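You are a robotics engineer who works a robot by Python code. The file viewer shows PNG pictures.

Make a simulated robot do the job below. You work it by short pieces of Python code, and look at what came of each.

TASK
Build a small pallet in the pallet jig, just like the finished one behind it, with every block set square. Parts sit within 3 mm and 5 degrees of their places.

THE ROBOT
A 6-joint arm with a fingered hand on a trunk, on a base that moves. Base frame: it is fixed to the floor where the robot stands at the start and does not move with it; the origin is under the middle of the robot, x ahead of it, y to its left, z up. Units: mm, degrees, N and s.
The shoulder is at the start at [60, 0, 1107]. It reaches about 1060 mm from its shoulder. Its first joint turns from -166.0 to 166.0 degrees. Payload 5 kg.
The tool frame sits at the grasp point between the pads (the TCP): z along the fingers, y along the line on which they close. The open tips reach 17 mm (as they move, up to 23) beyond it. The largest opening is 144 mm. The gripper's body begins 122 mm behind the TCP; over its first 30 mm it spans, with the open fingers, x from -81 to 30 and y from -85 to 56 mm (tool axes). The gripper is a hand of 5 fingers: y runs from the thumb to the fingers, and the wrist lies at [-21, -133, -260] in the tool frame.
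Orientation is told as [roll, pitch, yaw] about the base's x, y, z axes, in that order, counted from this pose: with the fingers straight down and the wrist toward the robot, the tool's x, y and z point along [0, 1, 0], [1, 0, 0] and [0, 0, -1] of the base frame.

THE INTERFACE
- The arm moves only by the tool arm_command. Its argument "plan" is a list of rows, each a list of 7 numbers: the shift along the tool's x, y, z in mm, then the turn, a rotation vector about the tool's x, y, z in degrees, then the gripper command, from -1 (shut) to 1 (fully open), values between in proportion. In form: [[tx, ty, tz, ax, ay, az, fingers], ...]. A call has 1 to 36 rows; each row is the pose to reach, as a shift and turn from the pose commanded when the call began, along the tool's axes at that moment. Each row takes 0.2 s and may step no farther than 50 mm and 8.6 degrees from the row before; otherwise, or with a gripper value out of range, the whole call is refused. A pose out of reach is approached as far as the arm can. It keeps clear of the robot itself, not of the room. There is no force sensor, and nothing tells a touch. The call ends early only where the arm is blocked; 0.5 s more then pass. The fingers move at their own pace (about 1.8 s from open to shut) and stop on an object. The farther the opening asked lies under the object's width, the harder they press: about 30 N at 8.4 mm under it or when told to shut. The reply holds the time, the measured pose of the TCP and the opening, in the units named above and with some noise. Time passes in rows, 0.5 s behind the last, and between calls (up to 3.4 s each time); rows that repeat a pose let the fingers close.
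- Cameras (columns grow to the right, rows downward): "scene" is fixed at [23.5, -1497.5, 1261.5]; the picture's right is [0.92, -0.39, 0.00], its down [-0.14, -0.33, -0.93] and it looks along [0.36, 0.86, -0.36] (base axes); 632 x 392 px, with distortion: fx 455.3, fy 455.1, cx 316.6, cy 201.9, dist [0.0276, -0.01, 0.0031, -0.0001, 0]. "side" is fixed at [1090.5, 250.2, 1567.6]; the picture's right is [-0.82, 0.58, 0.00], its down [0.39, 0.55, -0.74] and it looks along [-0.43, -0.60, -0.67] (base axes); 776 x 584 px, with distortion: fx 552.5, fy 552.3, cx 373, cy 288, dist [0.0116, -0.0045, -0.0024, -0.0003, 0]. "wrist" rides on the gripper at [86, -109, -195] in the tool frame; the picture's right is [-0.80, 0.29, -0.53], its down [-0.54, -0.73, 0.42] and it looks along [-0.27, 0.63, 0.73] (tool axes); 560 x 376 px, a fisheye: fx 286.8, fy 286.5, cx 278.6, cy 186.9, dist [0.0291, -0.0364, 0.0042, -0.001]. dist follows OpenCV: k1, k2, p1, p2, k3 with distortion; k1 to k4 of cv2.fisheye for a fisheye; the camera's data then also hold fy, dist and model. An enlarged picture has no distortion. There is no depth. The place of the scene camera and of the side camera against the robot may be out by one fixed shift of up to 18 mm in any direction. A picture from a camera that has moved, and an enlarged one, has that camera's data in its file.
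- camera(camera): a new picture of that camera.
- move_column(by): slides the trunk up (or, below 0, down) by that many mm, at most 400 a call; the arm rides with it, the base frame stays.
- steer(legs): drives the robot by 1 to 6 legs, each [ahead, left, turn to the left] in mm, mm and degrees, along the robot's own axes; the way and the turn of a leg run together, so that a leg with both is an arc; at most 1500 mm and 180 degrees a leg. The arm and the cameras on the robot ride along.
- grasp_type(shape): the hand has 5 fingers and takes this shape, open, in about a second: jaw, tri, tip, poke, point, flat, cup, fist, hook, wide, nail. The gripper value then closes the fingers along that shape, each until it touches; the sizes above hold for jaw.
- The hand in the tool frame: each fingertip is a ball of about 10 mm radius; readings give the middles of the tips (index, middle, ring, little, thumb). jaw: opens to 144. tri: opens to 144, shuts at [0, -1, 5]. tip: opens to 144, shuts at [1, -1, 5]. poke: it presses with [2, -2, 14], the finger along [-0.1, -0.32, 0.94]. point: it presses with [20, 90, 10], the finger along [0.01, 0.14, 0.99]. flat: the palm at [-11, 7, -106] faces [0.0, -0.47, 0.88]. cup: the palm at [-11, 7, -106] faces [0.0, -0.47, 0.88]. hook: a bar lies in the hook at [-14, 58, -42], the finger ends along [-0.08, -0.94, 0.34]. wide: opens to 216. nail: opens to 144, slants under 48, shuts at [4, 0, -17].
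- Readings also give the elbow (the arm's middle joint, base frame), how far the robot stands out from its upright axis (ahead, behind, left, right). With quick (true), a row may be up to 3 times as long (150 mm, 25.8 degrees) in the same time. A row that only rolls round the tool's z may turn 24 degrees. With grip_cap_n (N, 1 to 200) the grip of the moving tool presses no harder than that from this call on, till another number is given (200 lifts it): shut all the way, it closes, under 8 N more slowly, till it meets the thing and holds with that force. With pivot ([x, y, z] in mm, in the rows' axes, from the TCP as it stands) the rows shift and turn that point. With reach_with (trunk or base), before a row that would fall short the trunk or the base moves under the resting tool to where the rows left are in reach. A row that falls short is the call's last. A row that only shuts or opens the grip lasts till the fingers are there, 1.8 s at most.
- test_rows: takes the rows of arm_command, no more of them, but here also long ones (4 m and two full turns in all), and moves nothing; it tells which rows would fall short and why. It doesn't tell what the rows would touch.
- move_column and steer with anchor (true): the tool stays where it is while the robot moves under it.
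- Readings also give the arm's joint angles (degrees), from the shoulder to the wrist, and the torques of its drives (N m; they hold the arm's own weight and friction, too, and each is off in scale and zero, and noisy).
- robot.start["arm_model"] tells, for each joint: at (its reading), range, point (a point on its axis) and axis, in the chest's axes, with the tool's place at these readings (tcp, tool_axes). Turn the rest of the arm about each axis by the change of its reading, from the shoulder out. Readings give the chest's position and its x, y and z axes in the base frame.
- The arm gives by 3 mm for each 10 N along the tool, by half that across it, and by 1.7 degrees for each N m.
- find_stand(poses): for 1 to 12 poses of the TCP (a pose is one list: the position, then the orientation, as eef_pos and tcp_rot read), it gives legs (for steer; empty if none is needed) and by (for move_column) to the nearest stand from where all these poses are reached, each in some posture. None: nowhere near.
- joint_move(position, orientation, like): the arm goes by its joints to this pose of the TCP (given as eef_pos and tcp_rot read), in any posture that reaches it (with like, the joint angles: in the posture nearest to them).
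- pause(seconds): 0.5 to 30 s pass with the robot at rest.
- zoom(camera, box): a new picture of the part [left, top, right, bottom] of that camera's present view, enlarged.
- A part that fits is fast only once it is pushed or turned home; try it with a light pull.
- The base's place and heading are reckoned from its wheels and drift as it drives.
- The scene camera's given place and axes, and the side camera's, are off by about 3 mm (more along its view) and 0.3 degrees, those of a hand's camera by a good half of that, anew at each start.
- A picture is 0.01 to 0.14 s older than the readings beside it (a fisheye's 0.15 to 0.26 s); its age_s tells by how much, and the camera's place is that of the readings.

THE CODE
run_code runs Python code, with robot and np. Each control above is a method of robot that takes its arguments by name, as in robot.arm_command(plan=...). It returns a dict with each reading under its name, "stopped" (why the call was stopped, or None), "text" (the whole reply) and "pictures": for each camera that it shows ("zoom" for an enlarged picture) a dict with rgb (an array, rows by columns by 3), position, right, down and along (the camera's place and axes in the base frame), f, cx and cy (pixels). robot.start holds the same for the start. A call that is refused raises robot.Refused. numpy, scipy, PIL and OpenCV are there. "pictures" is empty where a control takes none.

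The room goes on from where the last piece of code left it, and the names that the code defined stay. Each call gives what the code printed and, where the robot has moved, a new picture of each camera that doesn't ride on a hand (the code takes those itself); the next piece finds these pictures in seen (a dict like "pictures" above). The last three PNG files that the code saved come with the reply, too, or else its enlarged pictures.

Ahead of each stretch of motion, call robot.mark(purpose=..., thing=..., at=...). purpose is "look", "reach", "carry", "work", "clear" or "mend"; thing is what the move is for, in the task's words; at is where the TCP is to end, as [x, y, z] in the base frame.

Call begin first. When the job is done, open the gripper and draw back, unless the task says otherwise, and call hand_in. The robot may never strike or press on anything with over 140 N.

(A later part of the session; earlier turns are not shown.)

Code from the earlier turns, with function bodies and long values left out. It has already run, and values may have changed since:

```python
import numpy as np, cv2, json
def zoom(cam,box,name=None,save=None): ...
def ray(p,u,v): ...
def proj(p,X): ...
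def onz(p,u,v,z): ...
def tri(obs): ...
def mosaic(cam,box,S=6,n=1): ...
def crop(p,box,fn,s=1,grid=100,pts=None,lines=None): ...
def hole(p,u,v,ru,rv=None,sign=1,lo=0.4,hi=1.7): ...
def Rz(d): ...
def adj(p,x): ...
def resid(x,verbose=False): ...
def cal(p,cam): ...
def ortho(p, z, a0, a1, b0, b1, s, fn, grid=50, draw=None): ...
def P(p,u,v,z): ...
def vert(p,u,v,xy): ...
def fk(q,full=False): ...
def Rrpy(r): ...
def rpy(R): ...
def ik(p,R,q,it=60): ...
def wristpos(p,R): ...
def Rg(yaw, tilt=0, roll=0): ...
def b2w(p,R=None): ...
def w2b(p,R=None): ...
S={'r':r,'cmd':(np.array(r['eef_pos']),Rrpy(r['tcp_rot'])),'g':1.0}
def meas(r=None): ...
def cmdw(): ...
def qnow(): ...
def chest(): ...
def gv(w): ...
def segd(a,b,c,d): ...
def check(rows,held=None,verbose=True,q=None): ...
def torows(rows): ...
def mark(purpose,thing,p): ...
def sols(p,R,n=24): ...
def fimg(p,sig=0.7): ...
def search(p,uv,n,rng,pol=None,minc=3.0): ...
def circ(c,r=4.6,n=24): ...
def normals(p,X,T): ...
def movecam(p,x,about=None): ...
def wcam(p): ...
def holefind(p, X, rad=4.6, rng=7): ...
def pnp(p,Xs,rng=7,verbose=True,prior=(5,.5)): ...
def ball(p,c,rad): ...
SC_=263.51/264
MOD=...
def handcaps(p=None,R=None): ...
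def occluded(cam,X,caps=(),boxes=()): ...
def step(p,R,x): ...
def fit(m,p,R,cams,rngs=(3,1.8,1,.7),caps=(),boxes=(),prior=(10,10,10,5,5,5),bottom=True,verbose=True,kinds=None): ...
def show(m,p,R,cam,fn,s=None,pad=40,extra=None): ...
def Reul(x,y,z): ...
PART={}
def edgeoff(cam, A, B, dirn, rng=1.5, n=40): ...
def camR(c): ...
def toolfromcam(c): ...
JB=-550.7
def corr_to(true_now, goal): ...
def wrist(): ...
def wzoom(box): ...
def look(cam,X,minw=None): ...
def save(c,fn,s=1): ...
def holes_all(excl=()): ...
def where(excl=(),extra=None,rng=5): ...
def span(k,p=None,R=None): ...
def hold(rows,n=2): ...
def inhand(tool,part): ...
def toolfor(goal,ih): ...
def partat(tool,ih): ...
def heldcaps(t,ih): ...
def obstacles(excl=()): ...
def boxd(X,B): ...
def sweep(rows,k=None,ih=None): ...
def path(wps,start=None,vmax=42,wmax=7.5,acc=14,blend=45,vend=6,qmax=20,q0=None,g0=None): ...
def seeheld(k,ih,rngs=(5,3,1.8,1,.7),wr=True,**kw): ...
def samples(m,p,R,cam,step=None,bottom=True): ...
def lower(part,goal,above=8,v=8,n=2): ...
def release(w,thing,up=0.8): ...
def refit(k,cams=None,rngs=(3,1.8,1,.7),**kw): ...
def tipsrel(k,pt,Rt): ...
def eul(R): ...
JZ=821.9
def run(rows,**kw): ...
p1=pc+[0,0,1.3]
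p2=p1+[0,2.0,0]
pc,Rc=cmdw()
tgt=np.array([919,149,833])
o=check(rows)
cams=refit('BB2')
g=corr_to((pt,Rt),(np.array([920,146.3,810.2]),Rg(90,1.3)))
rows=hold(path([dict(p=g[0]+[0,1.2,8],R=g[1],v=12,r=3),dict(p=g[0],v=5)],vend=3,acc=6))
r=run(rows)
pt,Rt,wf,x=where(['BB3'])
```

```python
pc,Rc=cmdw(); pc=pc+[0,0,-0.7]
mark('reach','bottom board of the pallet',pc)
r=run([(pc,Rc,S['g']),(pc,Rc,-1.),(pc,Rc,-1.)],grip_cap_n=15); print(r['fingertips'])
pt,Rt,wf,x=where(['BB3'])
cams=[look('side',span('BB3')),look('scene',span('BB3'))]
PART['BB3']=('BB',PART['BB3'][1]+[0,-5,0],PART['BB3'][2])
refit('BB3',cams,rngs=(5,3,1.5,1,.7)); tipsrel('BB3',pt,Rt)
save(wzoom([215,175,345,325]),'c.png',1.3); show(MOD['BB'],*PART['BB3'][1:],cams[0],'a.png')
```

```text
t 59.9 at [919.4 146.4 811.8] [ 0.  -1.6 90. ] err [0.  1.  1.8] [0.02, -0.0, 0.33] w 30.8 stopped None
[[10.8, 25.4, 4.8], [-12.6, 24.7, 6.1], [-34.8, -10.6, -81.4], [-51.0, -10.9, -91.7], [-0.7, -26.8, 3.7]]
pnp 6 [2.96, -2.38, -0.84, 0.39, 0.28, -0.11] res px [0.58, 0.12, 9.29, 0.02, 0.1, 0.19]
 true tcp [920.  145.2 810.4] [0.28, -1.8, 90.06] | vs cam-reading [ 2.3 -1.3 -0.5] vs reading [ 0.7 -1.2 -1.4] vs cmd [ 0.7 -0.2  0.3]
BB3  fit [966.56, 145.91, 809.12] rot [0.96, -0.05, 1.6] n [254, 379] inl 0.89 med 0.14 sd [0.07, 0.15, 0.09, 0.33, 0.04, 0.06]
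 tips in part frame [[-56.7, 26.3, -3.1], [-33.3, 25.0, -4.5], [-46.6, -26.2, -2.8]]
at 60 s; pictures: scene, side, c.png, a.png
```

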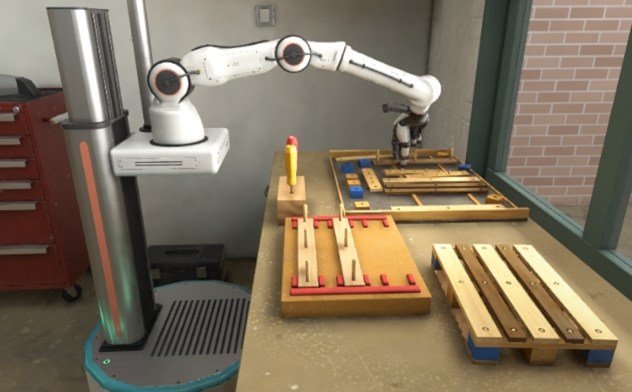

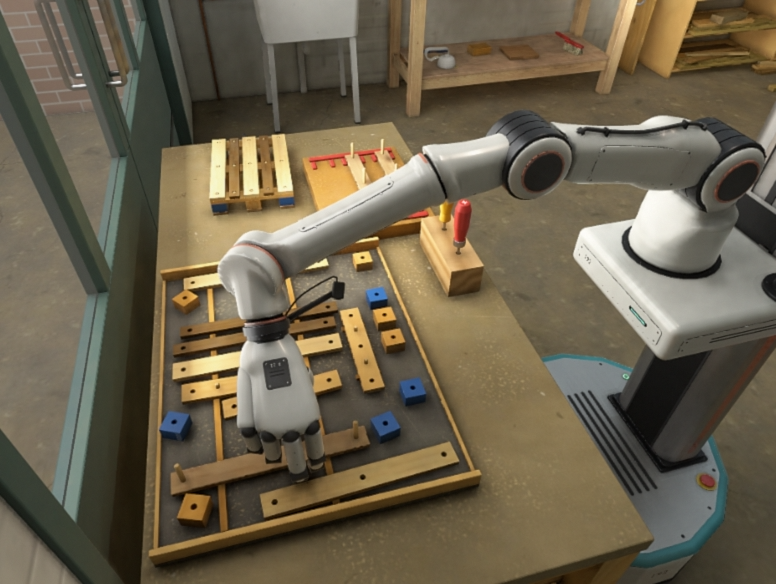

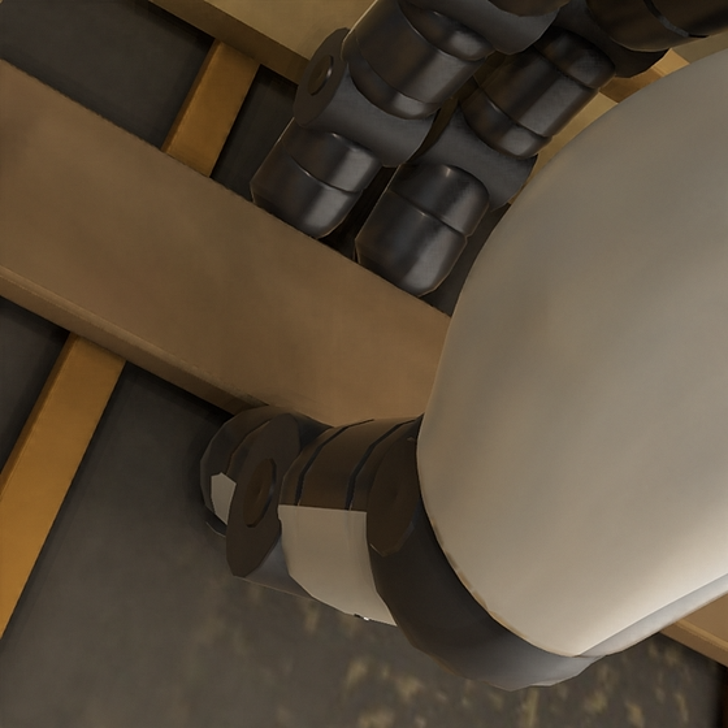

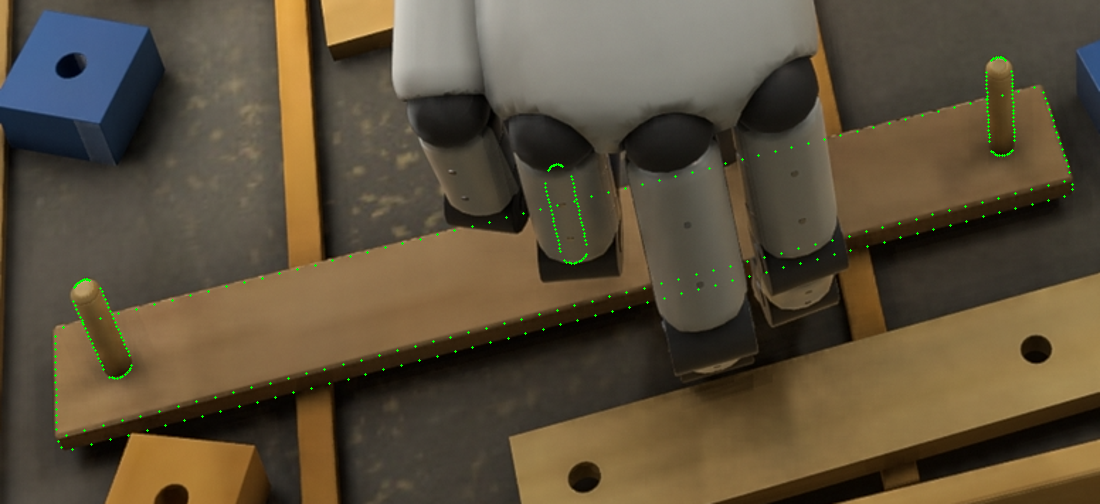

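```python
t,pb,Rb=PART['BB3']; e=eul(Rb); IH=inhand(meas(),(pb+[0,0,1.0],Reul(e[0]-.6,e[1]+1.5,e[2])))
tg=toolfor((np.array([731.5,JB,JZ+9+19]),Rz(-90.15)),IH); print(tg[0],rpy(tg[1]))
pc,Rc=cmdw()
rows=hold(path([dict(p=pc+[0,0,85],v=22,r=40),dict(p=(820,-260,915),R=Rg(30,1.5),r=110),dict(p=tg[0]+[6,12,55],R=tg[1],r=40),dict(p=tg[0],v=20)],vmax=42))
o=check(rows,heldcaps('BB',IH)); sweep(rows,'BB3',IH)
assert o[:,6].max()<1 and o[:,7].max()<25 and len(rows)<=36
mark('carry','bottom board of the pallet',tg[0]); r=run(rows); print(r['fingertips'])
pb,Rb=seeheld('BB3',IH,rngs=(8,6,4,2.5,1.5,1,.7))
save(look('side',[PART['B4'][1]],minw=60),'c.png')
```

```text
[ 733.4 -503.5  850.4] [-1.5 -1.3 -1.7]
rows 26 qmin [  -1.6   37.    41.1   14.3   42.3 -127. ] qmax [ 51.6  70.   87.2  40.1  88.7 -95.1] 
  qend [ 51.6  46.4  80.7  40.1  42.3 -98.9] min|q5| 42.3 ikerr 0.0 maxdq 8.6 reach 743.0 clear 114 (23, 7)
sweep 15|floor|10.8|K5 28|W3|17.9|K5 46|W3|37.4|K5 67|W3|59.6|K5 81|C2d|65.5|B4 67|C2d|67.1|B4 70|C2d|68.6|C1d 70|C2d|76.5|C2d 80|W2|79.2|C3d 82|W2|82.0|C3d 84|D2|82.6|C3d 86|D1|70.4|wallR 88|D1|71.5|wallR 92|W1|74.1|wallR 78|wallR|75.6|wallR 71|wallR|76.3|wallR 70|wallR|63.7|pallet 73|jig|62.8|pallet 71|jig|65.5|pallet 68|jig|73.4|jig 57|jig|62.7|jig 41|jig|47.0|jig 23|jig|28.9|jig 14|jig|19.3|jig 14|jig|19.3|jig 14|jig|19.3|jig
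t 65.9 at [ 733.8 -503.3  851.4] [-1.2 -1.1 -1.6] err [0.4 0.3 1. ] [0.27, 0.17, 0.11] w 28.8 stopped None
[[12.6, 23.7, 6.1], [-11.8, 25.5, 5.6], [-34.8, -5.6, -92.4], [-51.7, -7.1, -100.1], [-0.7, -26.8, 3.7]]
 expect [ 732.  -550.4  850.7] [-0.17, 0.26, -90.04]
  fit [734.03, -550.38, 848.65] rot [0.19, 0.63, -90.24] n [214, 257] inl 0.95 med 0.10 sd [0.11, 0.25, 0.1, 0.07, 0.27, 0.04]
at 66 s; pictures: scene, side, a.png, b.png, c.png
```

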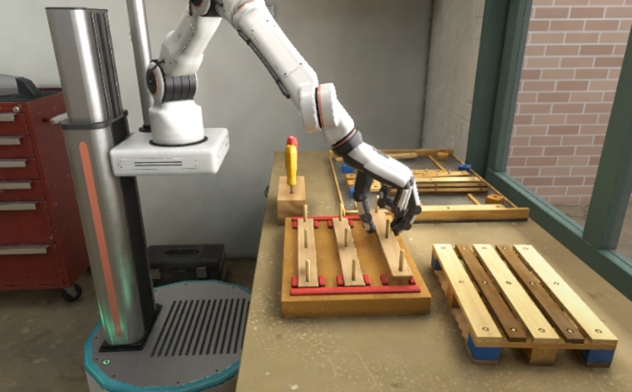

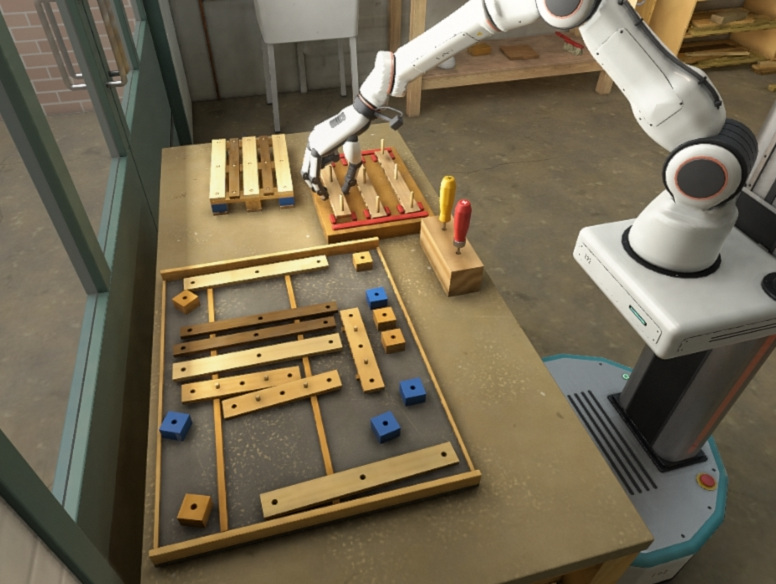

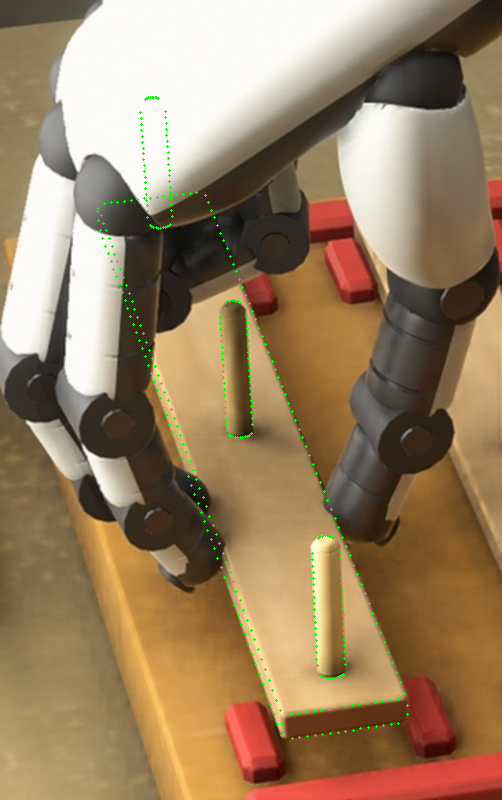

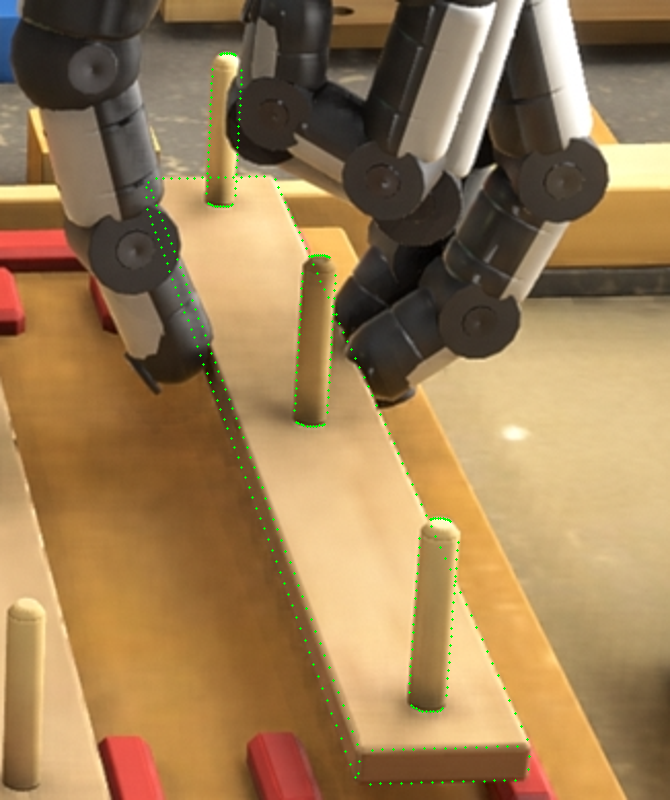

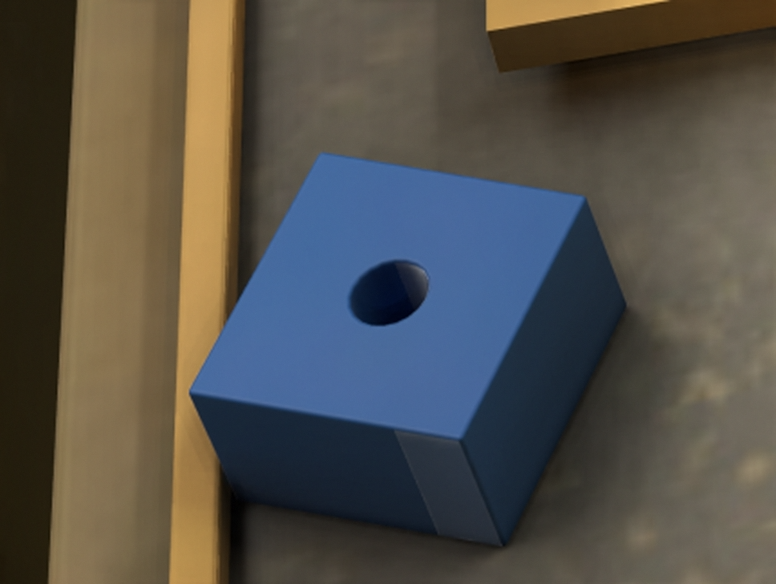

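```python
rows,g=lower((pb,Rb),(np.array([731.5,-550.5,836.8]),Reul(0,0,-90.15)),n=2)
IH=inhand(meas(),(pb,Rb))
mark('carry','bottom board of the pallet',g[0]); r=run(rows); print(r['fingertips'])
pb,Rb=seeheld('BB3',IH,rngs=(2.5,1.5,1,.7))
```

```text
t 66.9 at [ 731.7 -502.5  838.5] [-1.9 -0.9 -1.4] err [0.9 1.2 0.5] [0.2, 0.2, 0.2] w 28.8 stopped None
[[12.6, 23.7, 6.1], [-11.8, 25.5, 5.6], [-34.8, -5.6, -92.4], [-51.7, -7.1, -100.1], [-0.7, -26.8, 3.7]]
 expect [ 732.1 -549.6  836.3] [-0.02, -0.06, -90.05]
  fit [731.68, -550.13, 836.87] rot [-0.15, 0.01, -90.24] n [197, 267] inl 0.95 med 0.12 sd [0.11, 0.25, 0.11, 0.07, 0.29, 0.04]
at 67 s; pictures: scene, side, a.png, b.png
```

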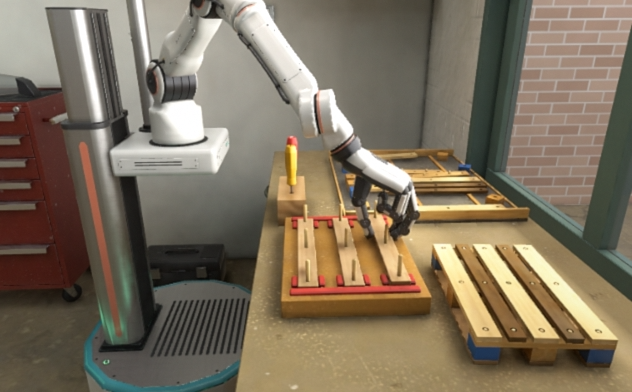

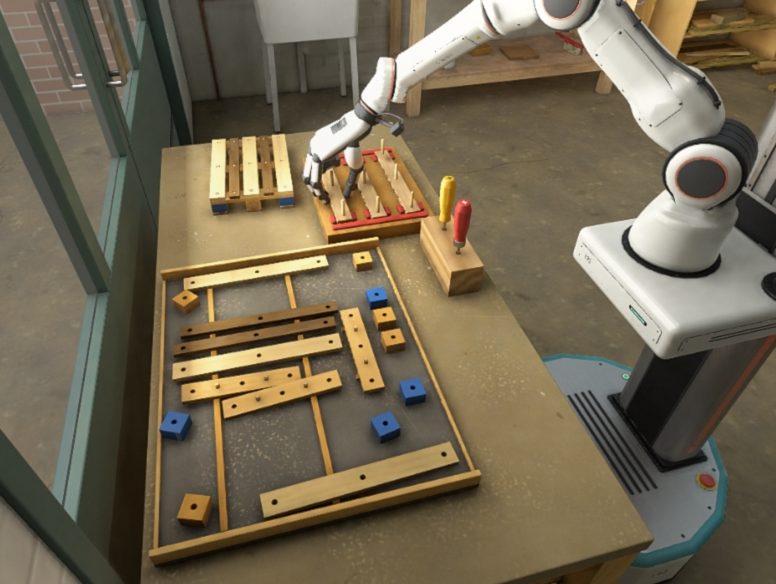

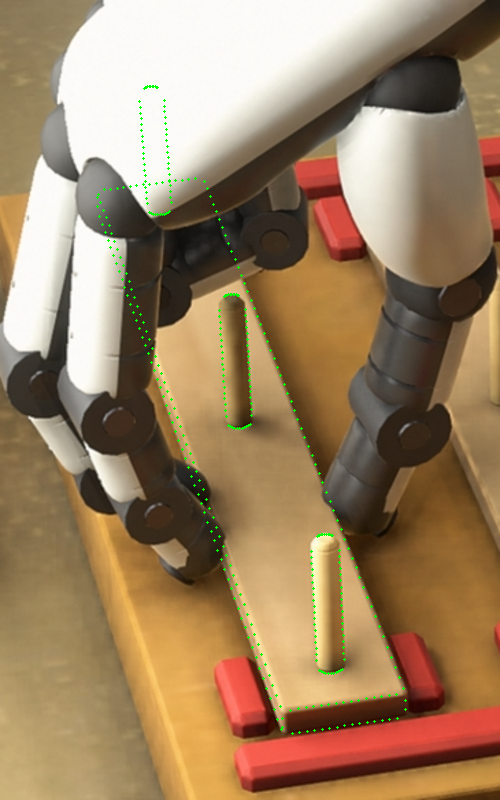

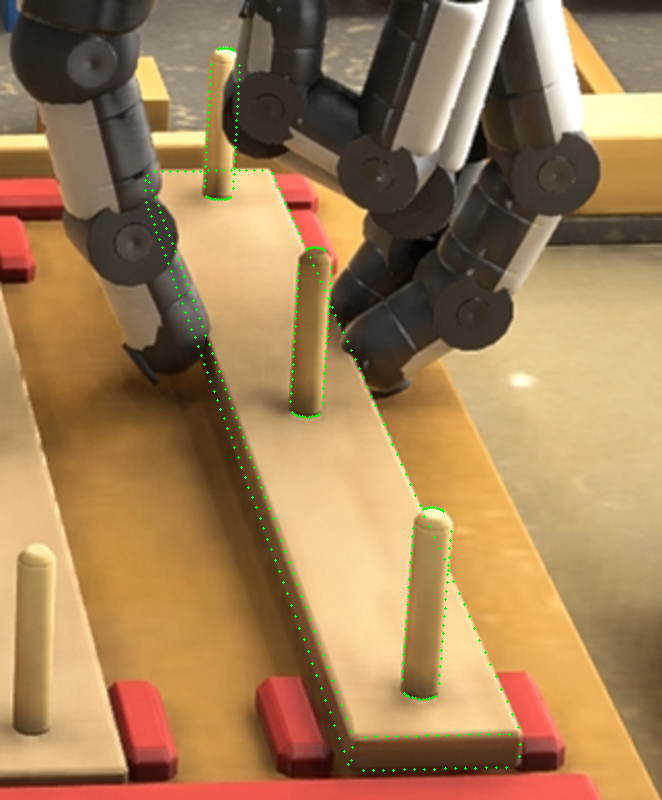

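```python
pc,Rc=cmdw(); pc=pc+[-.1,-.4,-.8]
mark('clear','bottom board of the pallet',pc)
r=run([(pc,Rc,-1.),(pc,Rc,gv(46))])
PART['BB3']=('BB',np.array([731.6,-550.5,831.]),Rz(-90.2))
cams=refit('BB3',rngs=(4,3,1.8,1,.7)); show(MOD['BB'],*PART['BB3'][1:],cams[0],'a.png',pad=70); show(MOD['BB'],*PART['BB3'][1:],cams[1],'b.png',pad=70)
```

```text
t 68.6 at [ 731.9 -502.3  838.3] [-1.8 -0.8 -1.6] err [1.2 1.8 1.1] [0.31, 0.3, 0.01] w 47.9 stopped None
BB3  fit [731.45, -550.13, 832.98] rot [0.37, 0.73, -90.27] n [252, 283] inl 0.94 med 0.11 sd [0.09, 0.24, 0.11, 0.07, 0.26, 0.04]
at 69 s; pictures: scene, side, a.png, b.png
```

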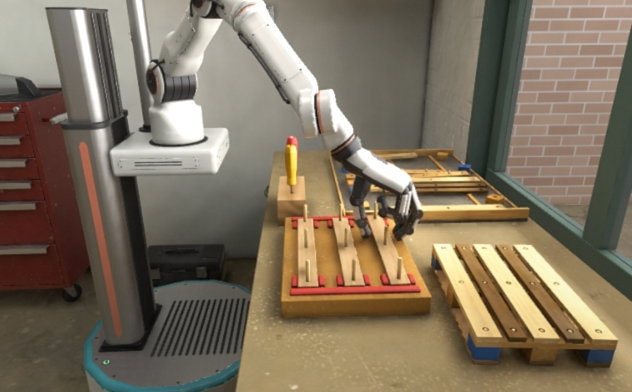

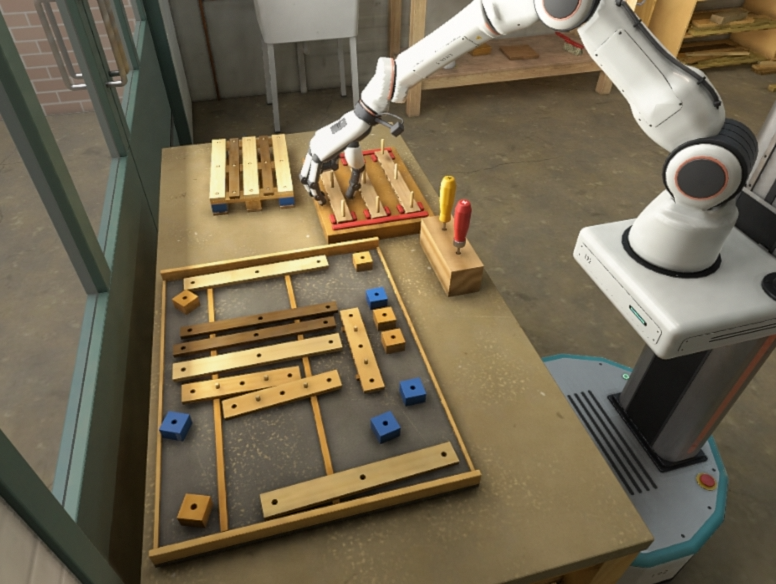

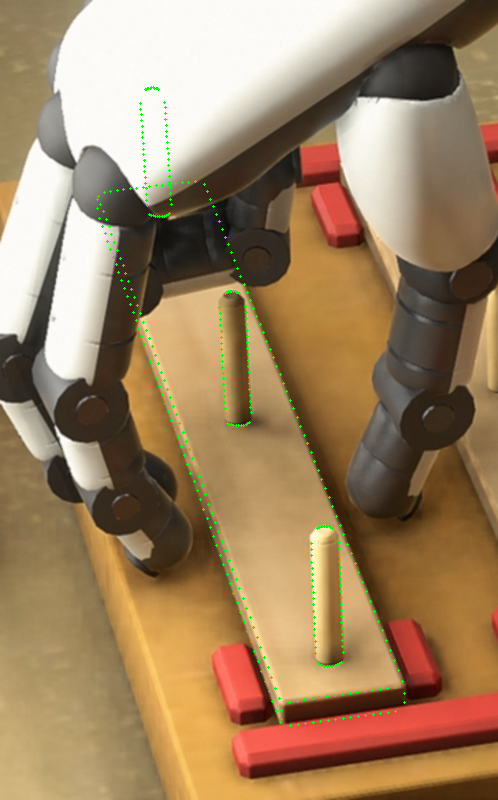

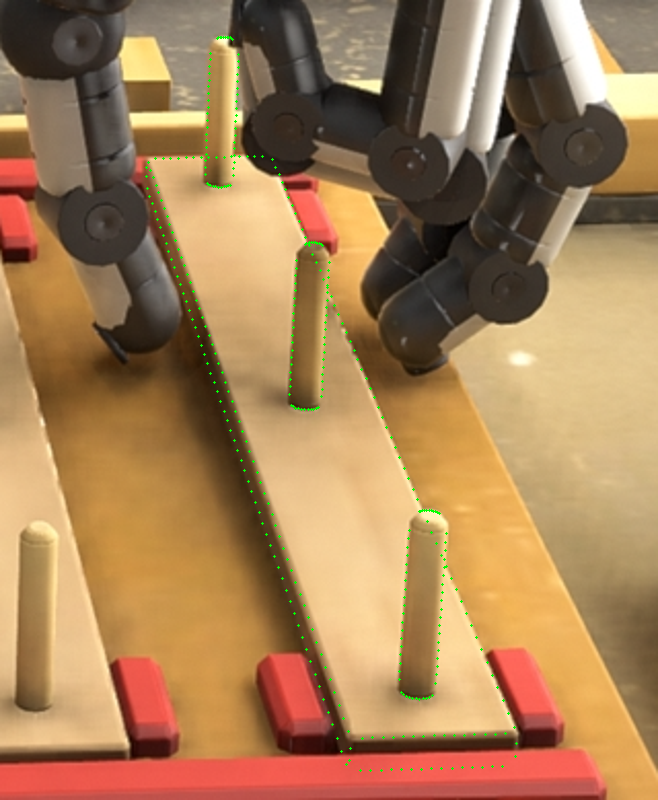

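```python
pc,Rc=cmdw(); p1=pc+[-.3,-.3,0.3]; p2=p1+[-.6,-2.2,0]
mark('mend','bottom board of the pallet',p2)
r=run([(p1,Rc,gv(28)),((p1+p2)/2,Rc,gv(28)),(p2,Rc,gv(28)),(p2,Rc,gv(28)),(p2,Rc,gv(46))],grip_cap_n=8)
cams=refit('BB3'); show(MOD['BB'],*PART['BB3'][1:],cams[0],'a.png',pad=70)
```

```text
t 71.7 at [ 731.1 -506.3  838.3] [-1.8 -0.8 -1.6] err [1.3 0.2 0.8] [0.31, 0.3, 0.01] w 48.7 stopped None
BB3  fit [731.38, -550.48, 831.07] rot [0.31, -0.01, -90.07] n [243, 288] inl 0.95 med 0.11 sd [0.09, 0.25, 0.11, 0.07, 0.25, 0.04]
at 72 s; pictures: scene, side, a.png
```

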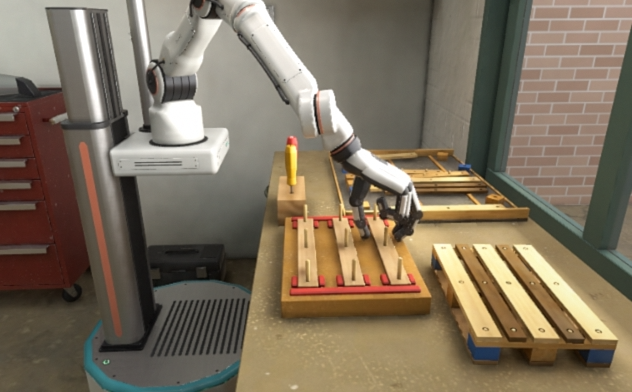

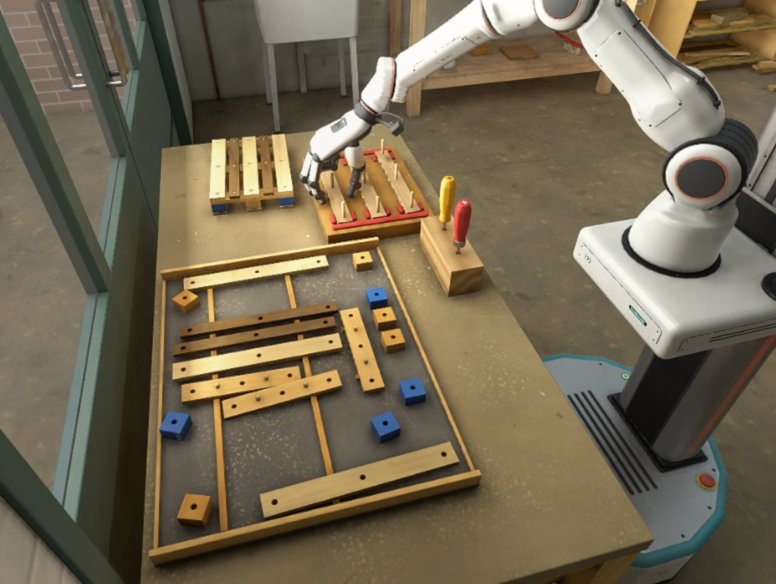

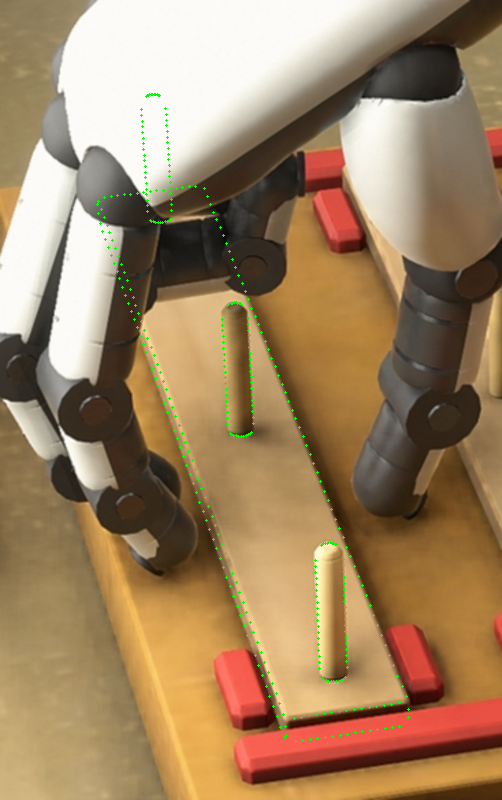

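```python
BT=np.array([0,1.,0]); BJ=np.array([1.2,1.,0])
def ok(rows,held=None,k=None,ih=None,minclear=15):
    o=check(rows,held); sweep(rows,k,ih)
    assert o[:,6].max()<1 and o[:,7].max()<25,'ik'
    for i in range(0,1):
        t=robot.test_rows(plan=torows(rows[:36]))['text']; assert 'every row is in reach' in t,t
    return o
def closerows(row,n=1): return [(row[0],row[1],row[2])]*n+[(row[0],row[1],-1.)]
pc,Rc=cmdw(); tgt=PART['K1'][1]+[0.3,0,-1]-BT
rows=path([dict(p=pc+[0,0,75],v=25,r=25),dict(p=tgt+[0,0,85],R=Rg(0,1.5),w=45,r=35),dict(p=tgt,v=16)],vmax=42,vend=4)
ok(rows)
```

```text
rows 15 qmin [  36.6   22.3   81.1   35.    25.2 -123.2] qmax [ 51.6  46.1 115.4  80.7  44.8 -93.8] 
  qend [  36.6   30.9  115.2   80.7   25.2 -123.2] min|q5| 25.2 ikerr 0.0 maxdq 7.0 reach 633.0 clear 28 (14, 7)
sweep 8|BB3 27|BB3 32|BB3d 52|BB3d 33|BB3d 27|BB3d 40|BB3d 62|wallR 58|wallR 50|wallR 38|wallR 26|K1 12|K1 5|K1 5|K1
at 72 s; pictures: scene, side
```

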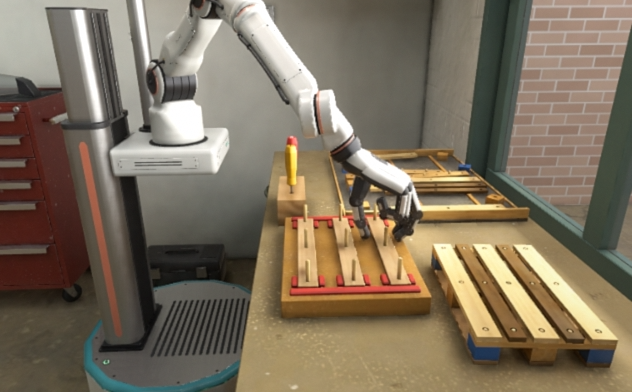

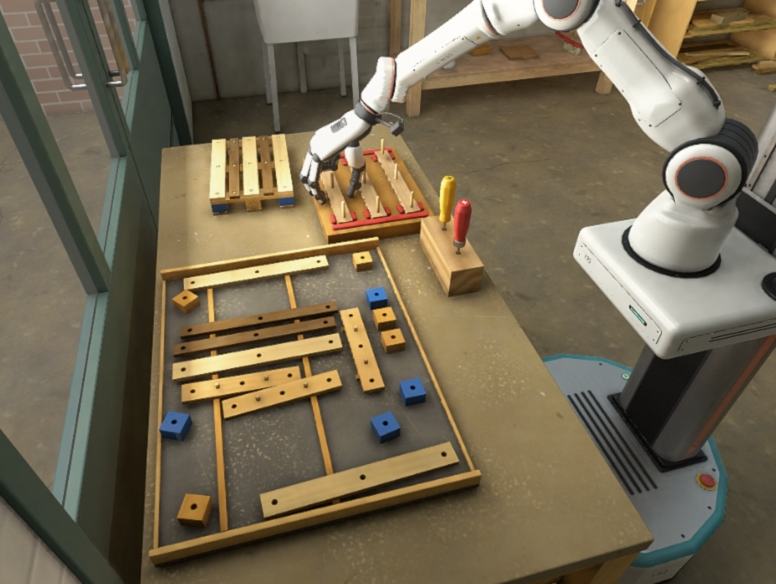

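```python
mark('reach','plain block',tgt); r=run(rows+closerows(rows[-1],2),grip_cap_n=14); print(r['fingertips'])
def grasped(k,rngs=(4,3,1.8,1,.7),wr=True):
    pt,Rt,wf,x=where([k])
    cams=[look('side',span(k)),look('scene',span(k))]
    wz=movecam(wzoom([215,175,345,325]),x)
    refit(k,cams+[wz],rngs=rngs); tipsrel(k,pt,Rt)
    m=MOD[PART[k][0]]; show(m,*PART[k][1:],cams[0],'a.png',pad=90); show(m,*PART[k][1:],wz,'c.png',pad=90)
    return inhand((pt,Rt),PART[k][1:])
IH=grasped('K1'); print(IH[0],eul(IH[1]))
```

```text
t 76.2 at [ 721.9 -280.2  815.5] [ 0.2 -1.6  0. ] err [ 1.2  2.5 -0.4] [0.2, -0.1, 0.01] w 31.2 stopped None
[[12.1, 24.5, 5.5], [-12.1, 24.4, 6.7], [-35.0, -9.7, -80.3], [-52.1, -10.8, -89.5], [-0.9, -29.0, 4.6]]
pnp 17 [1.44, -2.4, 1.52, -0.08, 0.12, 0.14] res px [0.04, 0.1, 1.86, 0.34, 0.39, 0.05, 0.12, 0.03, 0.04, 0.05, 0.03, 0.11, 0.1, 0.03, 0.1, 0.15, 0.07]
 true tcp [ 722.5 -281.5  817.1] [0.02, -1.31, 0.21] | vs cam-reading [ 1.3 -2.4  1.4] vs reading [ 0.6 -1.4  1.6] vs cmd [1.8 1.2 1.2]
K1  fit [720.47, -282.05, 816.97] rot [0.06, -0.32, -0.17] n [95, 80, 93] inl 0.78 med 0.18 sd [0.14, 0.19, 0.12, 0.46, 0.72, 0.5]
 tips in part frame [[26.5, 12.8, -4.9], [26.6, -11.4, -6.1], [-26.9, -0.6, -4.9]]
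[-0.5 -2.   0.1] [-180.    -1.    90.4]
at 76 s; pictures: scene, side, a.png, c.png
```

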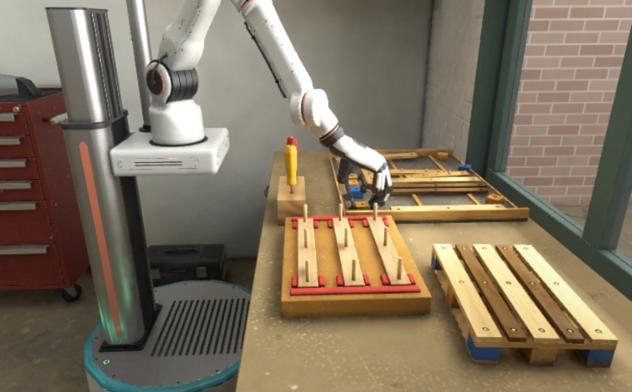

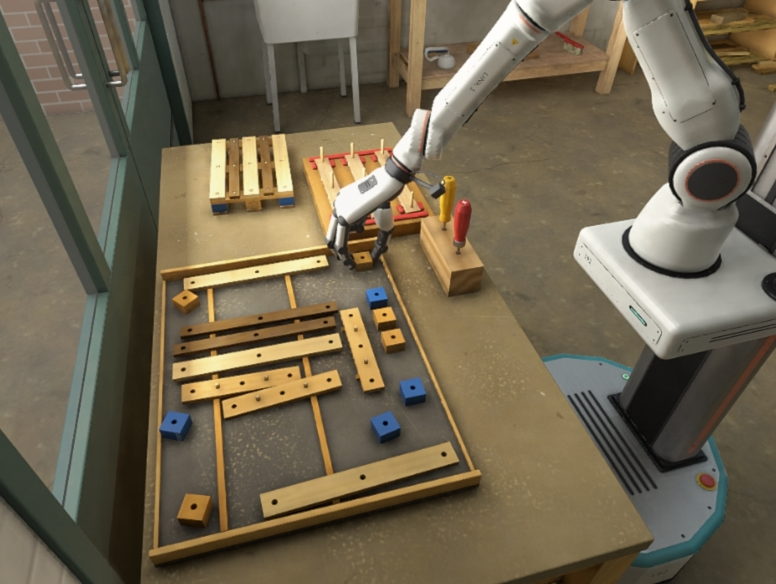

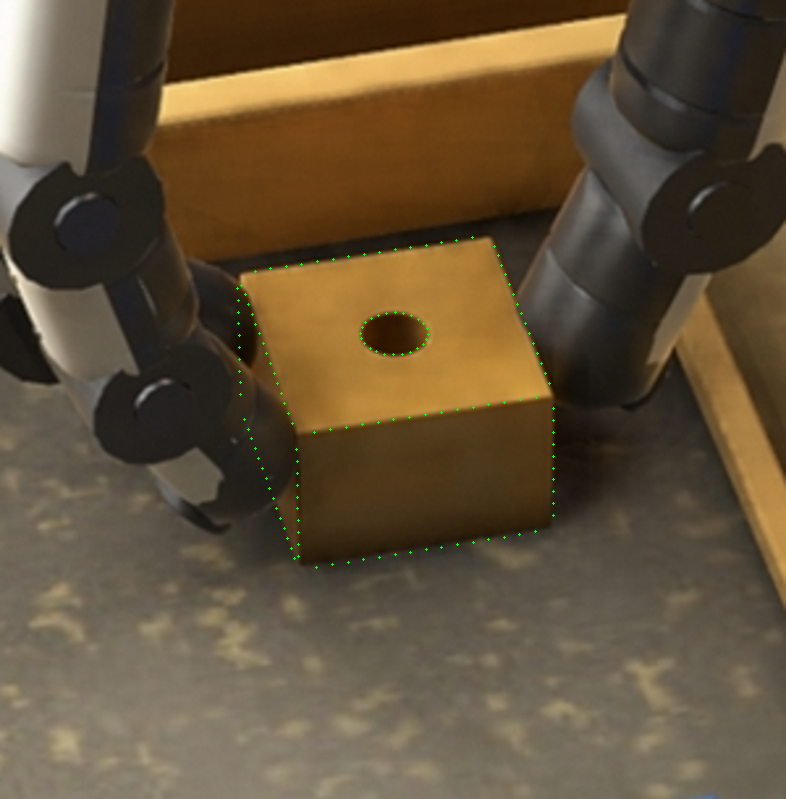

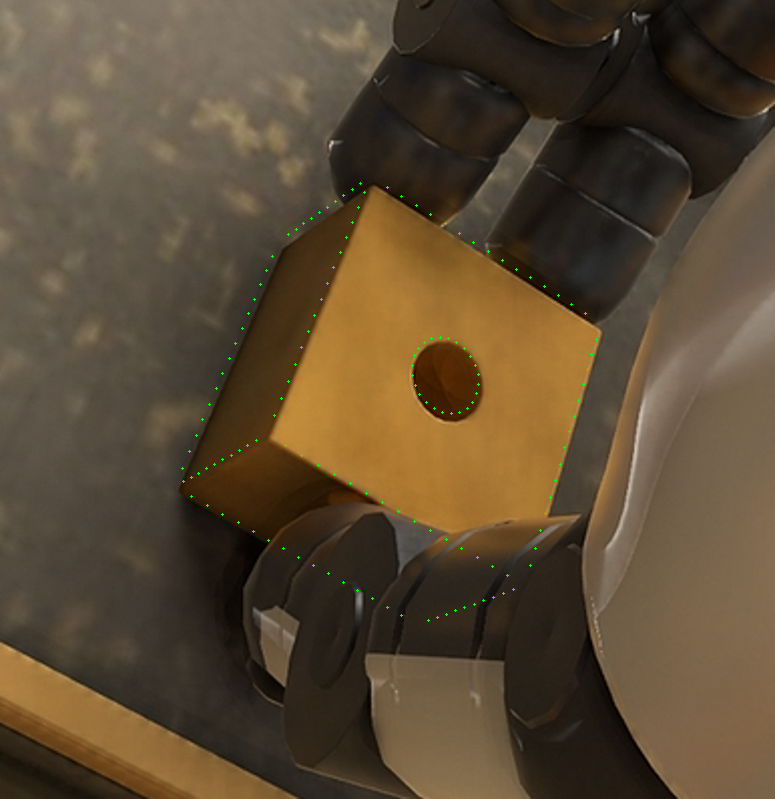

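```python
def dowel(i,j):
    # i: row along a (0 near), j: 0 = end near the tray, 1 = middle, 2 = far end ; top of the bottom board
    t,p,R=PART['BB%d'%(i+1)]; x=R[:,0]*np.sign(R[1,0]); q=p+x*132*SC_*(1-j); q[2]=831.0; return q
def squareto(R,yaw):
    # upright part orientation with a quarter-turn symmetric yaw nearest to R
    y=eul(R)[2]; return Rz(yaw+90*round((y-yaw)/90))
def carryblock(k,IH,i,j,handyaw,via=(),lift=100,hov=5):
    pc,Rc=cmdw(); Rnow=Rc@IH[1]; turn=handyaw-rpy(Rc)[2]
    Rgoal=squareto(Rz(turn)@Rnow,-.1); d=dowel(i,j)
    tg=toolfor((d+[0,0,42+hov+24]-BJ,Rgoal),IH); print('hover',tg[0],rpy(tg[1]))
    wp=[dict(p=pc+[0,0,lift],v=28,r=50)]+list(via)+[dict(p=tg[0]+[0,0,22],R=tg[1],r=18),dict(p=tg[0],v=14)]
    rows=hold(path(wp,vmax=44),2); ok(rows,None,k,IH); return rows,Rgoal
def insert(k,pb,Rb,i,j,Rgoal,down=0.3):
    d=dowel(i,j); g=corr_to((pb,Rb),(d+[0,0,24+down],Rgoal)); z=g[0]
    rows=path([dict(p=z+[0,0,43.5],R=g[1],v=4,r=1),dict(p=z+[0,0,34],v=5,r=1),dict(p=z,v=12)],vend=3,acc=5)
    return hold(rows,1),g
rows,Rgoal=carryblock('K1',IH,0,1,0)
mark('carry','plain block',rows[-1][0]); r=run(rows); print(r['fingertips'])
pb,Rb=seeheld('K1',IH); print('dowel',dowel(0,1)); save(wzoom([215,175,345,325]),'c.png',1.3)
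```

```text
hover [ 568.1 -551.4  902.2] [-0.  -1.   0.3]
rows 16 qmin [  36.8   20.1   88.5   32.    25.5 -119. ] qmax [ 67.4  37.  115.3  76.6  58.6 -98.4] 
  qend [  67.4   37.    88.6   33.2   57.7 -114. ] min|q5| 25.5 ikerr 0.0 maxdq 7.5 reach 603.0 clear 35 (0, 7)
sweep 19|wallR|11.5|floor 26|wallR|22.9|wallR 45|wallR|36.0|wallR 64|wallR|53.6|wallR 75|wallR|66.0|wallR 57|BB3d|50.3|BB2d 41|BB2d|23.8|BB2d 35|BB2d|23.0|BB2d 39|BB2d|31.1|BB2d 53|BB2d|43.8|BB1d 42|BB1d|26.5|BB1d 38|BB1d|24.9|BB1d 30|BB1d|14.1|BB1d 23|BB1d|5.1|BB1d 23|BB1d|5.1|BB1d 23|BB1d|5.1|BB1d
t 79.5 at [ 568.5 -550.   904.3] [-0.1 -1.   0.1] err [0.3 1.4 2.2] [-0.06, -0.01, -0.18] w 28.5 stopped None
[[12.6, 23.7, 4.9], [-12.4, 23.5, 5.9], [-34.4, -6.8, -92.9], [-52.6, -7.3, -100.1], [0.5, -28.1, 3.9]]
 expect [ 566.5 -550.5  904.2] [-0.06, -0.01, -0.28]
  fit [568.57, -550.46, 903.7] rot [0.65, 0.7, -1.74] n [92, 91] inl 0.93 med 0.11 sd [0.14, 0.21, 0.1, 0.41, 0.63, 0.52]
dowel [ 567.3 -550.9  831. ]
at 80 s; pictures: scene, side, a.png, b.png, c.png
```

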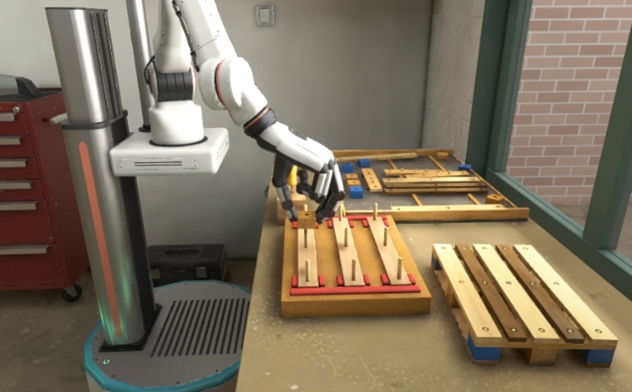

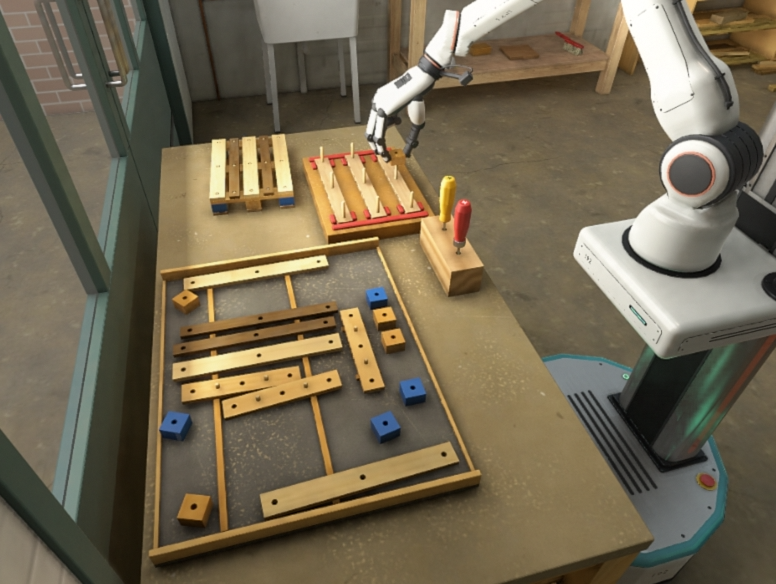

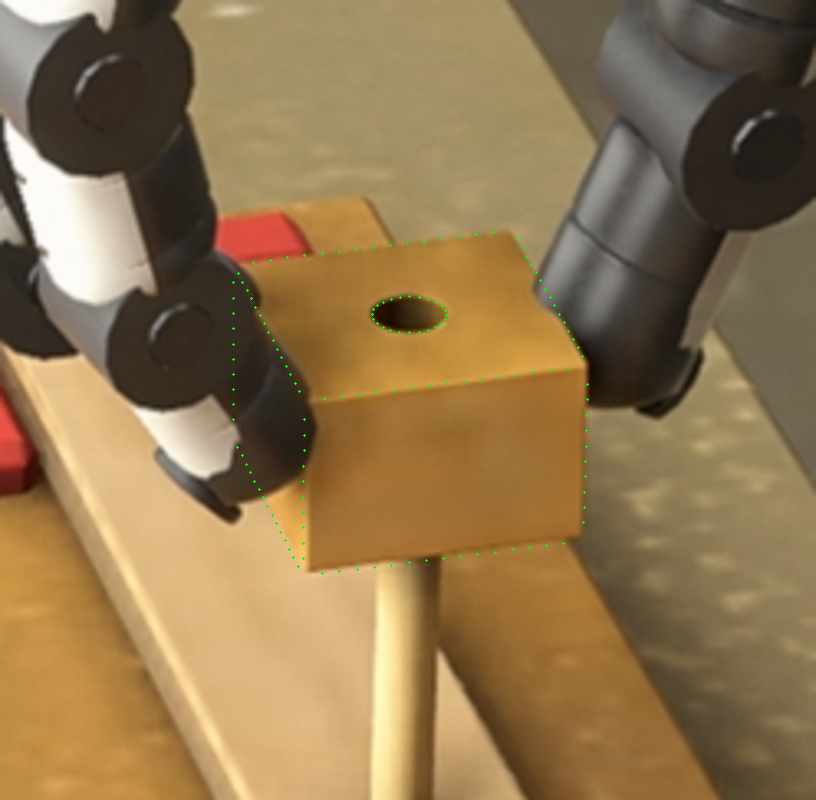

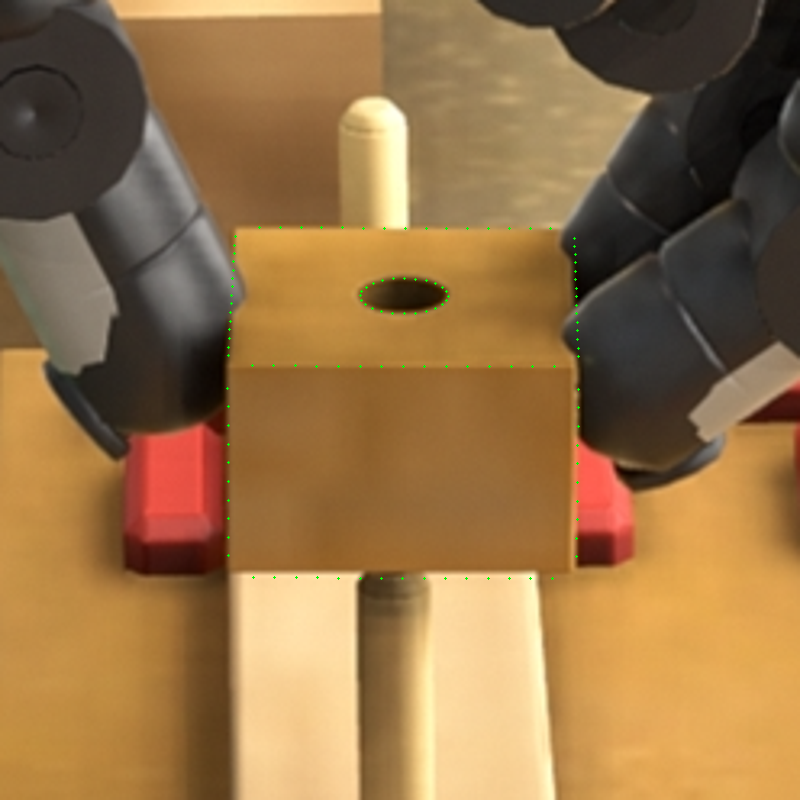

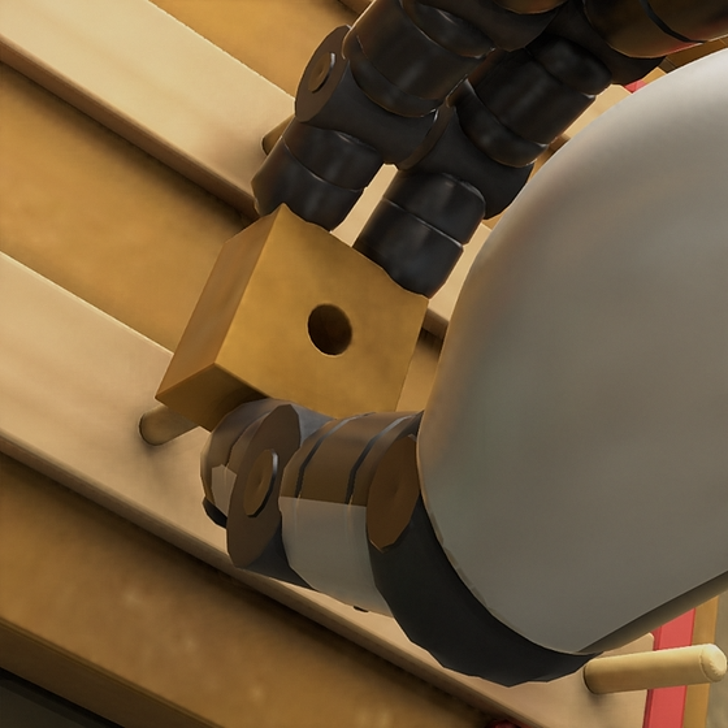

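```python
MOD['K']['H']=23.4
pb,Rb=fit(MOD['K'],pb,Rb,S['cams'],caps=handcaps(),rngs=(1.5,1,.7))
rows,g=insert('K1',pb,Rb,0,1,Rgoal,down=-0.3); print(len(rows),[ (r_[0]-g[0]).round(1).tolist() for r_ in rows])
IH=inhand(meas(),(pb,Rb))
mark('carry','plain block',g[0]); r=run(rows); print(r['fingertips'])
pb,Rb=seeheld('K1',IH,rngs=(3,1.5,1,.7))
```

```text
fit [568.57, -550.42, 903.67] rot [0.63, 0.78, -1.66] n [91, 89] inl 0.95 med 0.09 sd [0.14, 0.2, 0.1, 0.38, 0.58, 0.5]
9 [[0.4, 0.2, 45.4], [0.0, 0.0, 41.3], [0.0, 0.0, 36.8], [0.0, 0.0, 31.8], [0.0, 0.0, 23.1], [0.0, 0.0, 12.3], [0.0, 0.0, 4.1], [0.0, 0.0, 0.0], [0.0, 0.0, 0.0]]
t 81.5 at [ 566.9 -550.5  855.3] [-0.4 -1.7  1.9] err [-0.   1.4  2.1] [0.29, 0.06, 0.05] w 28.5 stopped None
[[12.6, 23.7, 4.9], [-12.4, 23.5, 5.9], [-34.4, -6.8, -92.9], [-52.6, -7.3, -100.1], [0.5, -28.1, 3.9]]
 expect [ 567.1 -550.9  854.7] [0.35, 0.07, 0.13]
  fit [567.67, -551.66, 854.58] rot [-0.04, -0.06, 0.0] n [81, 87] inl 0.92 med 0.07 sd [0.15, 0.18, 0.1, 0.43, 0.59, 0.57]
at 82 s; pictures: scene, side, a.png, b.png
```

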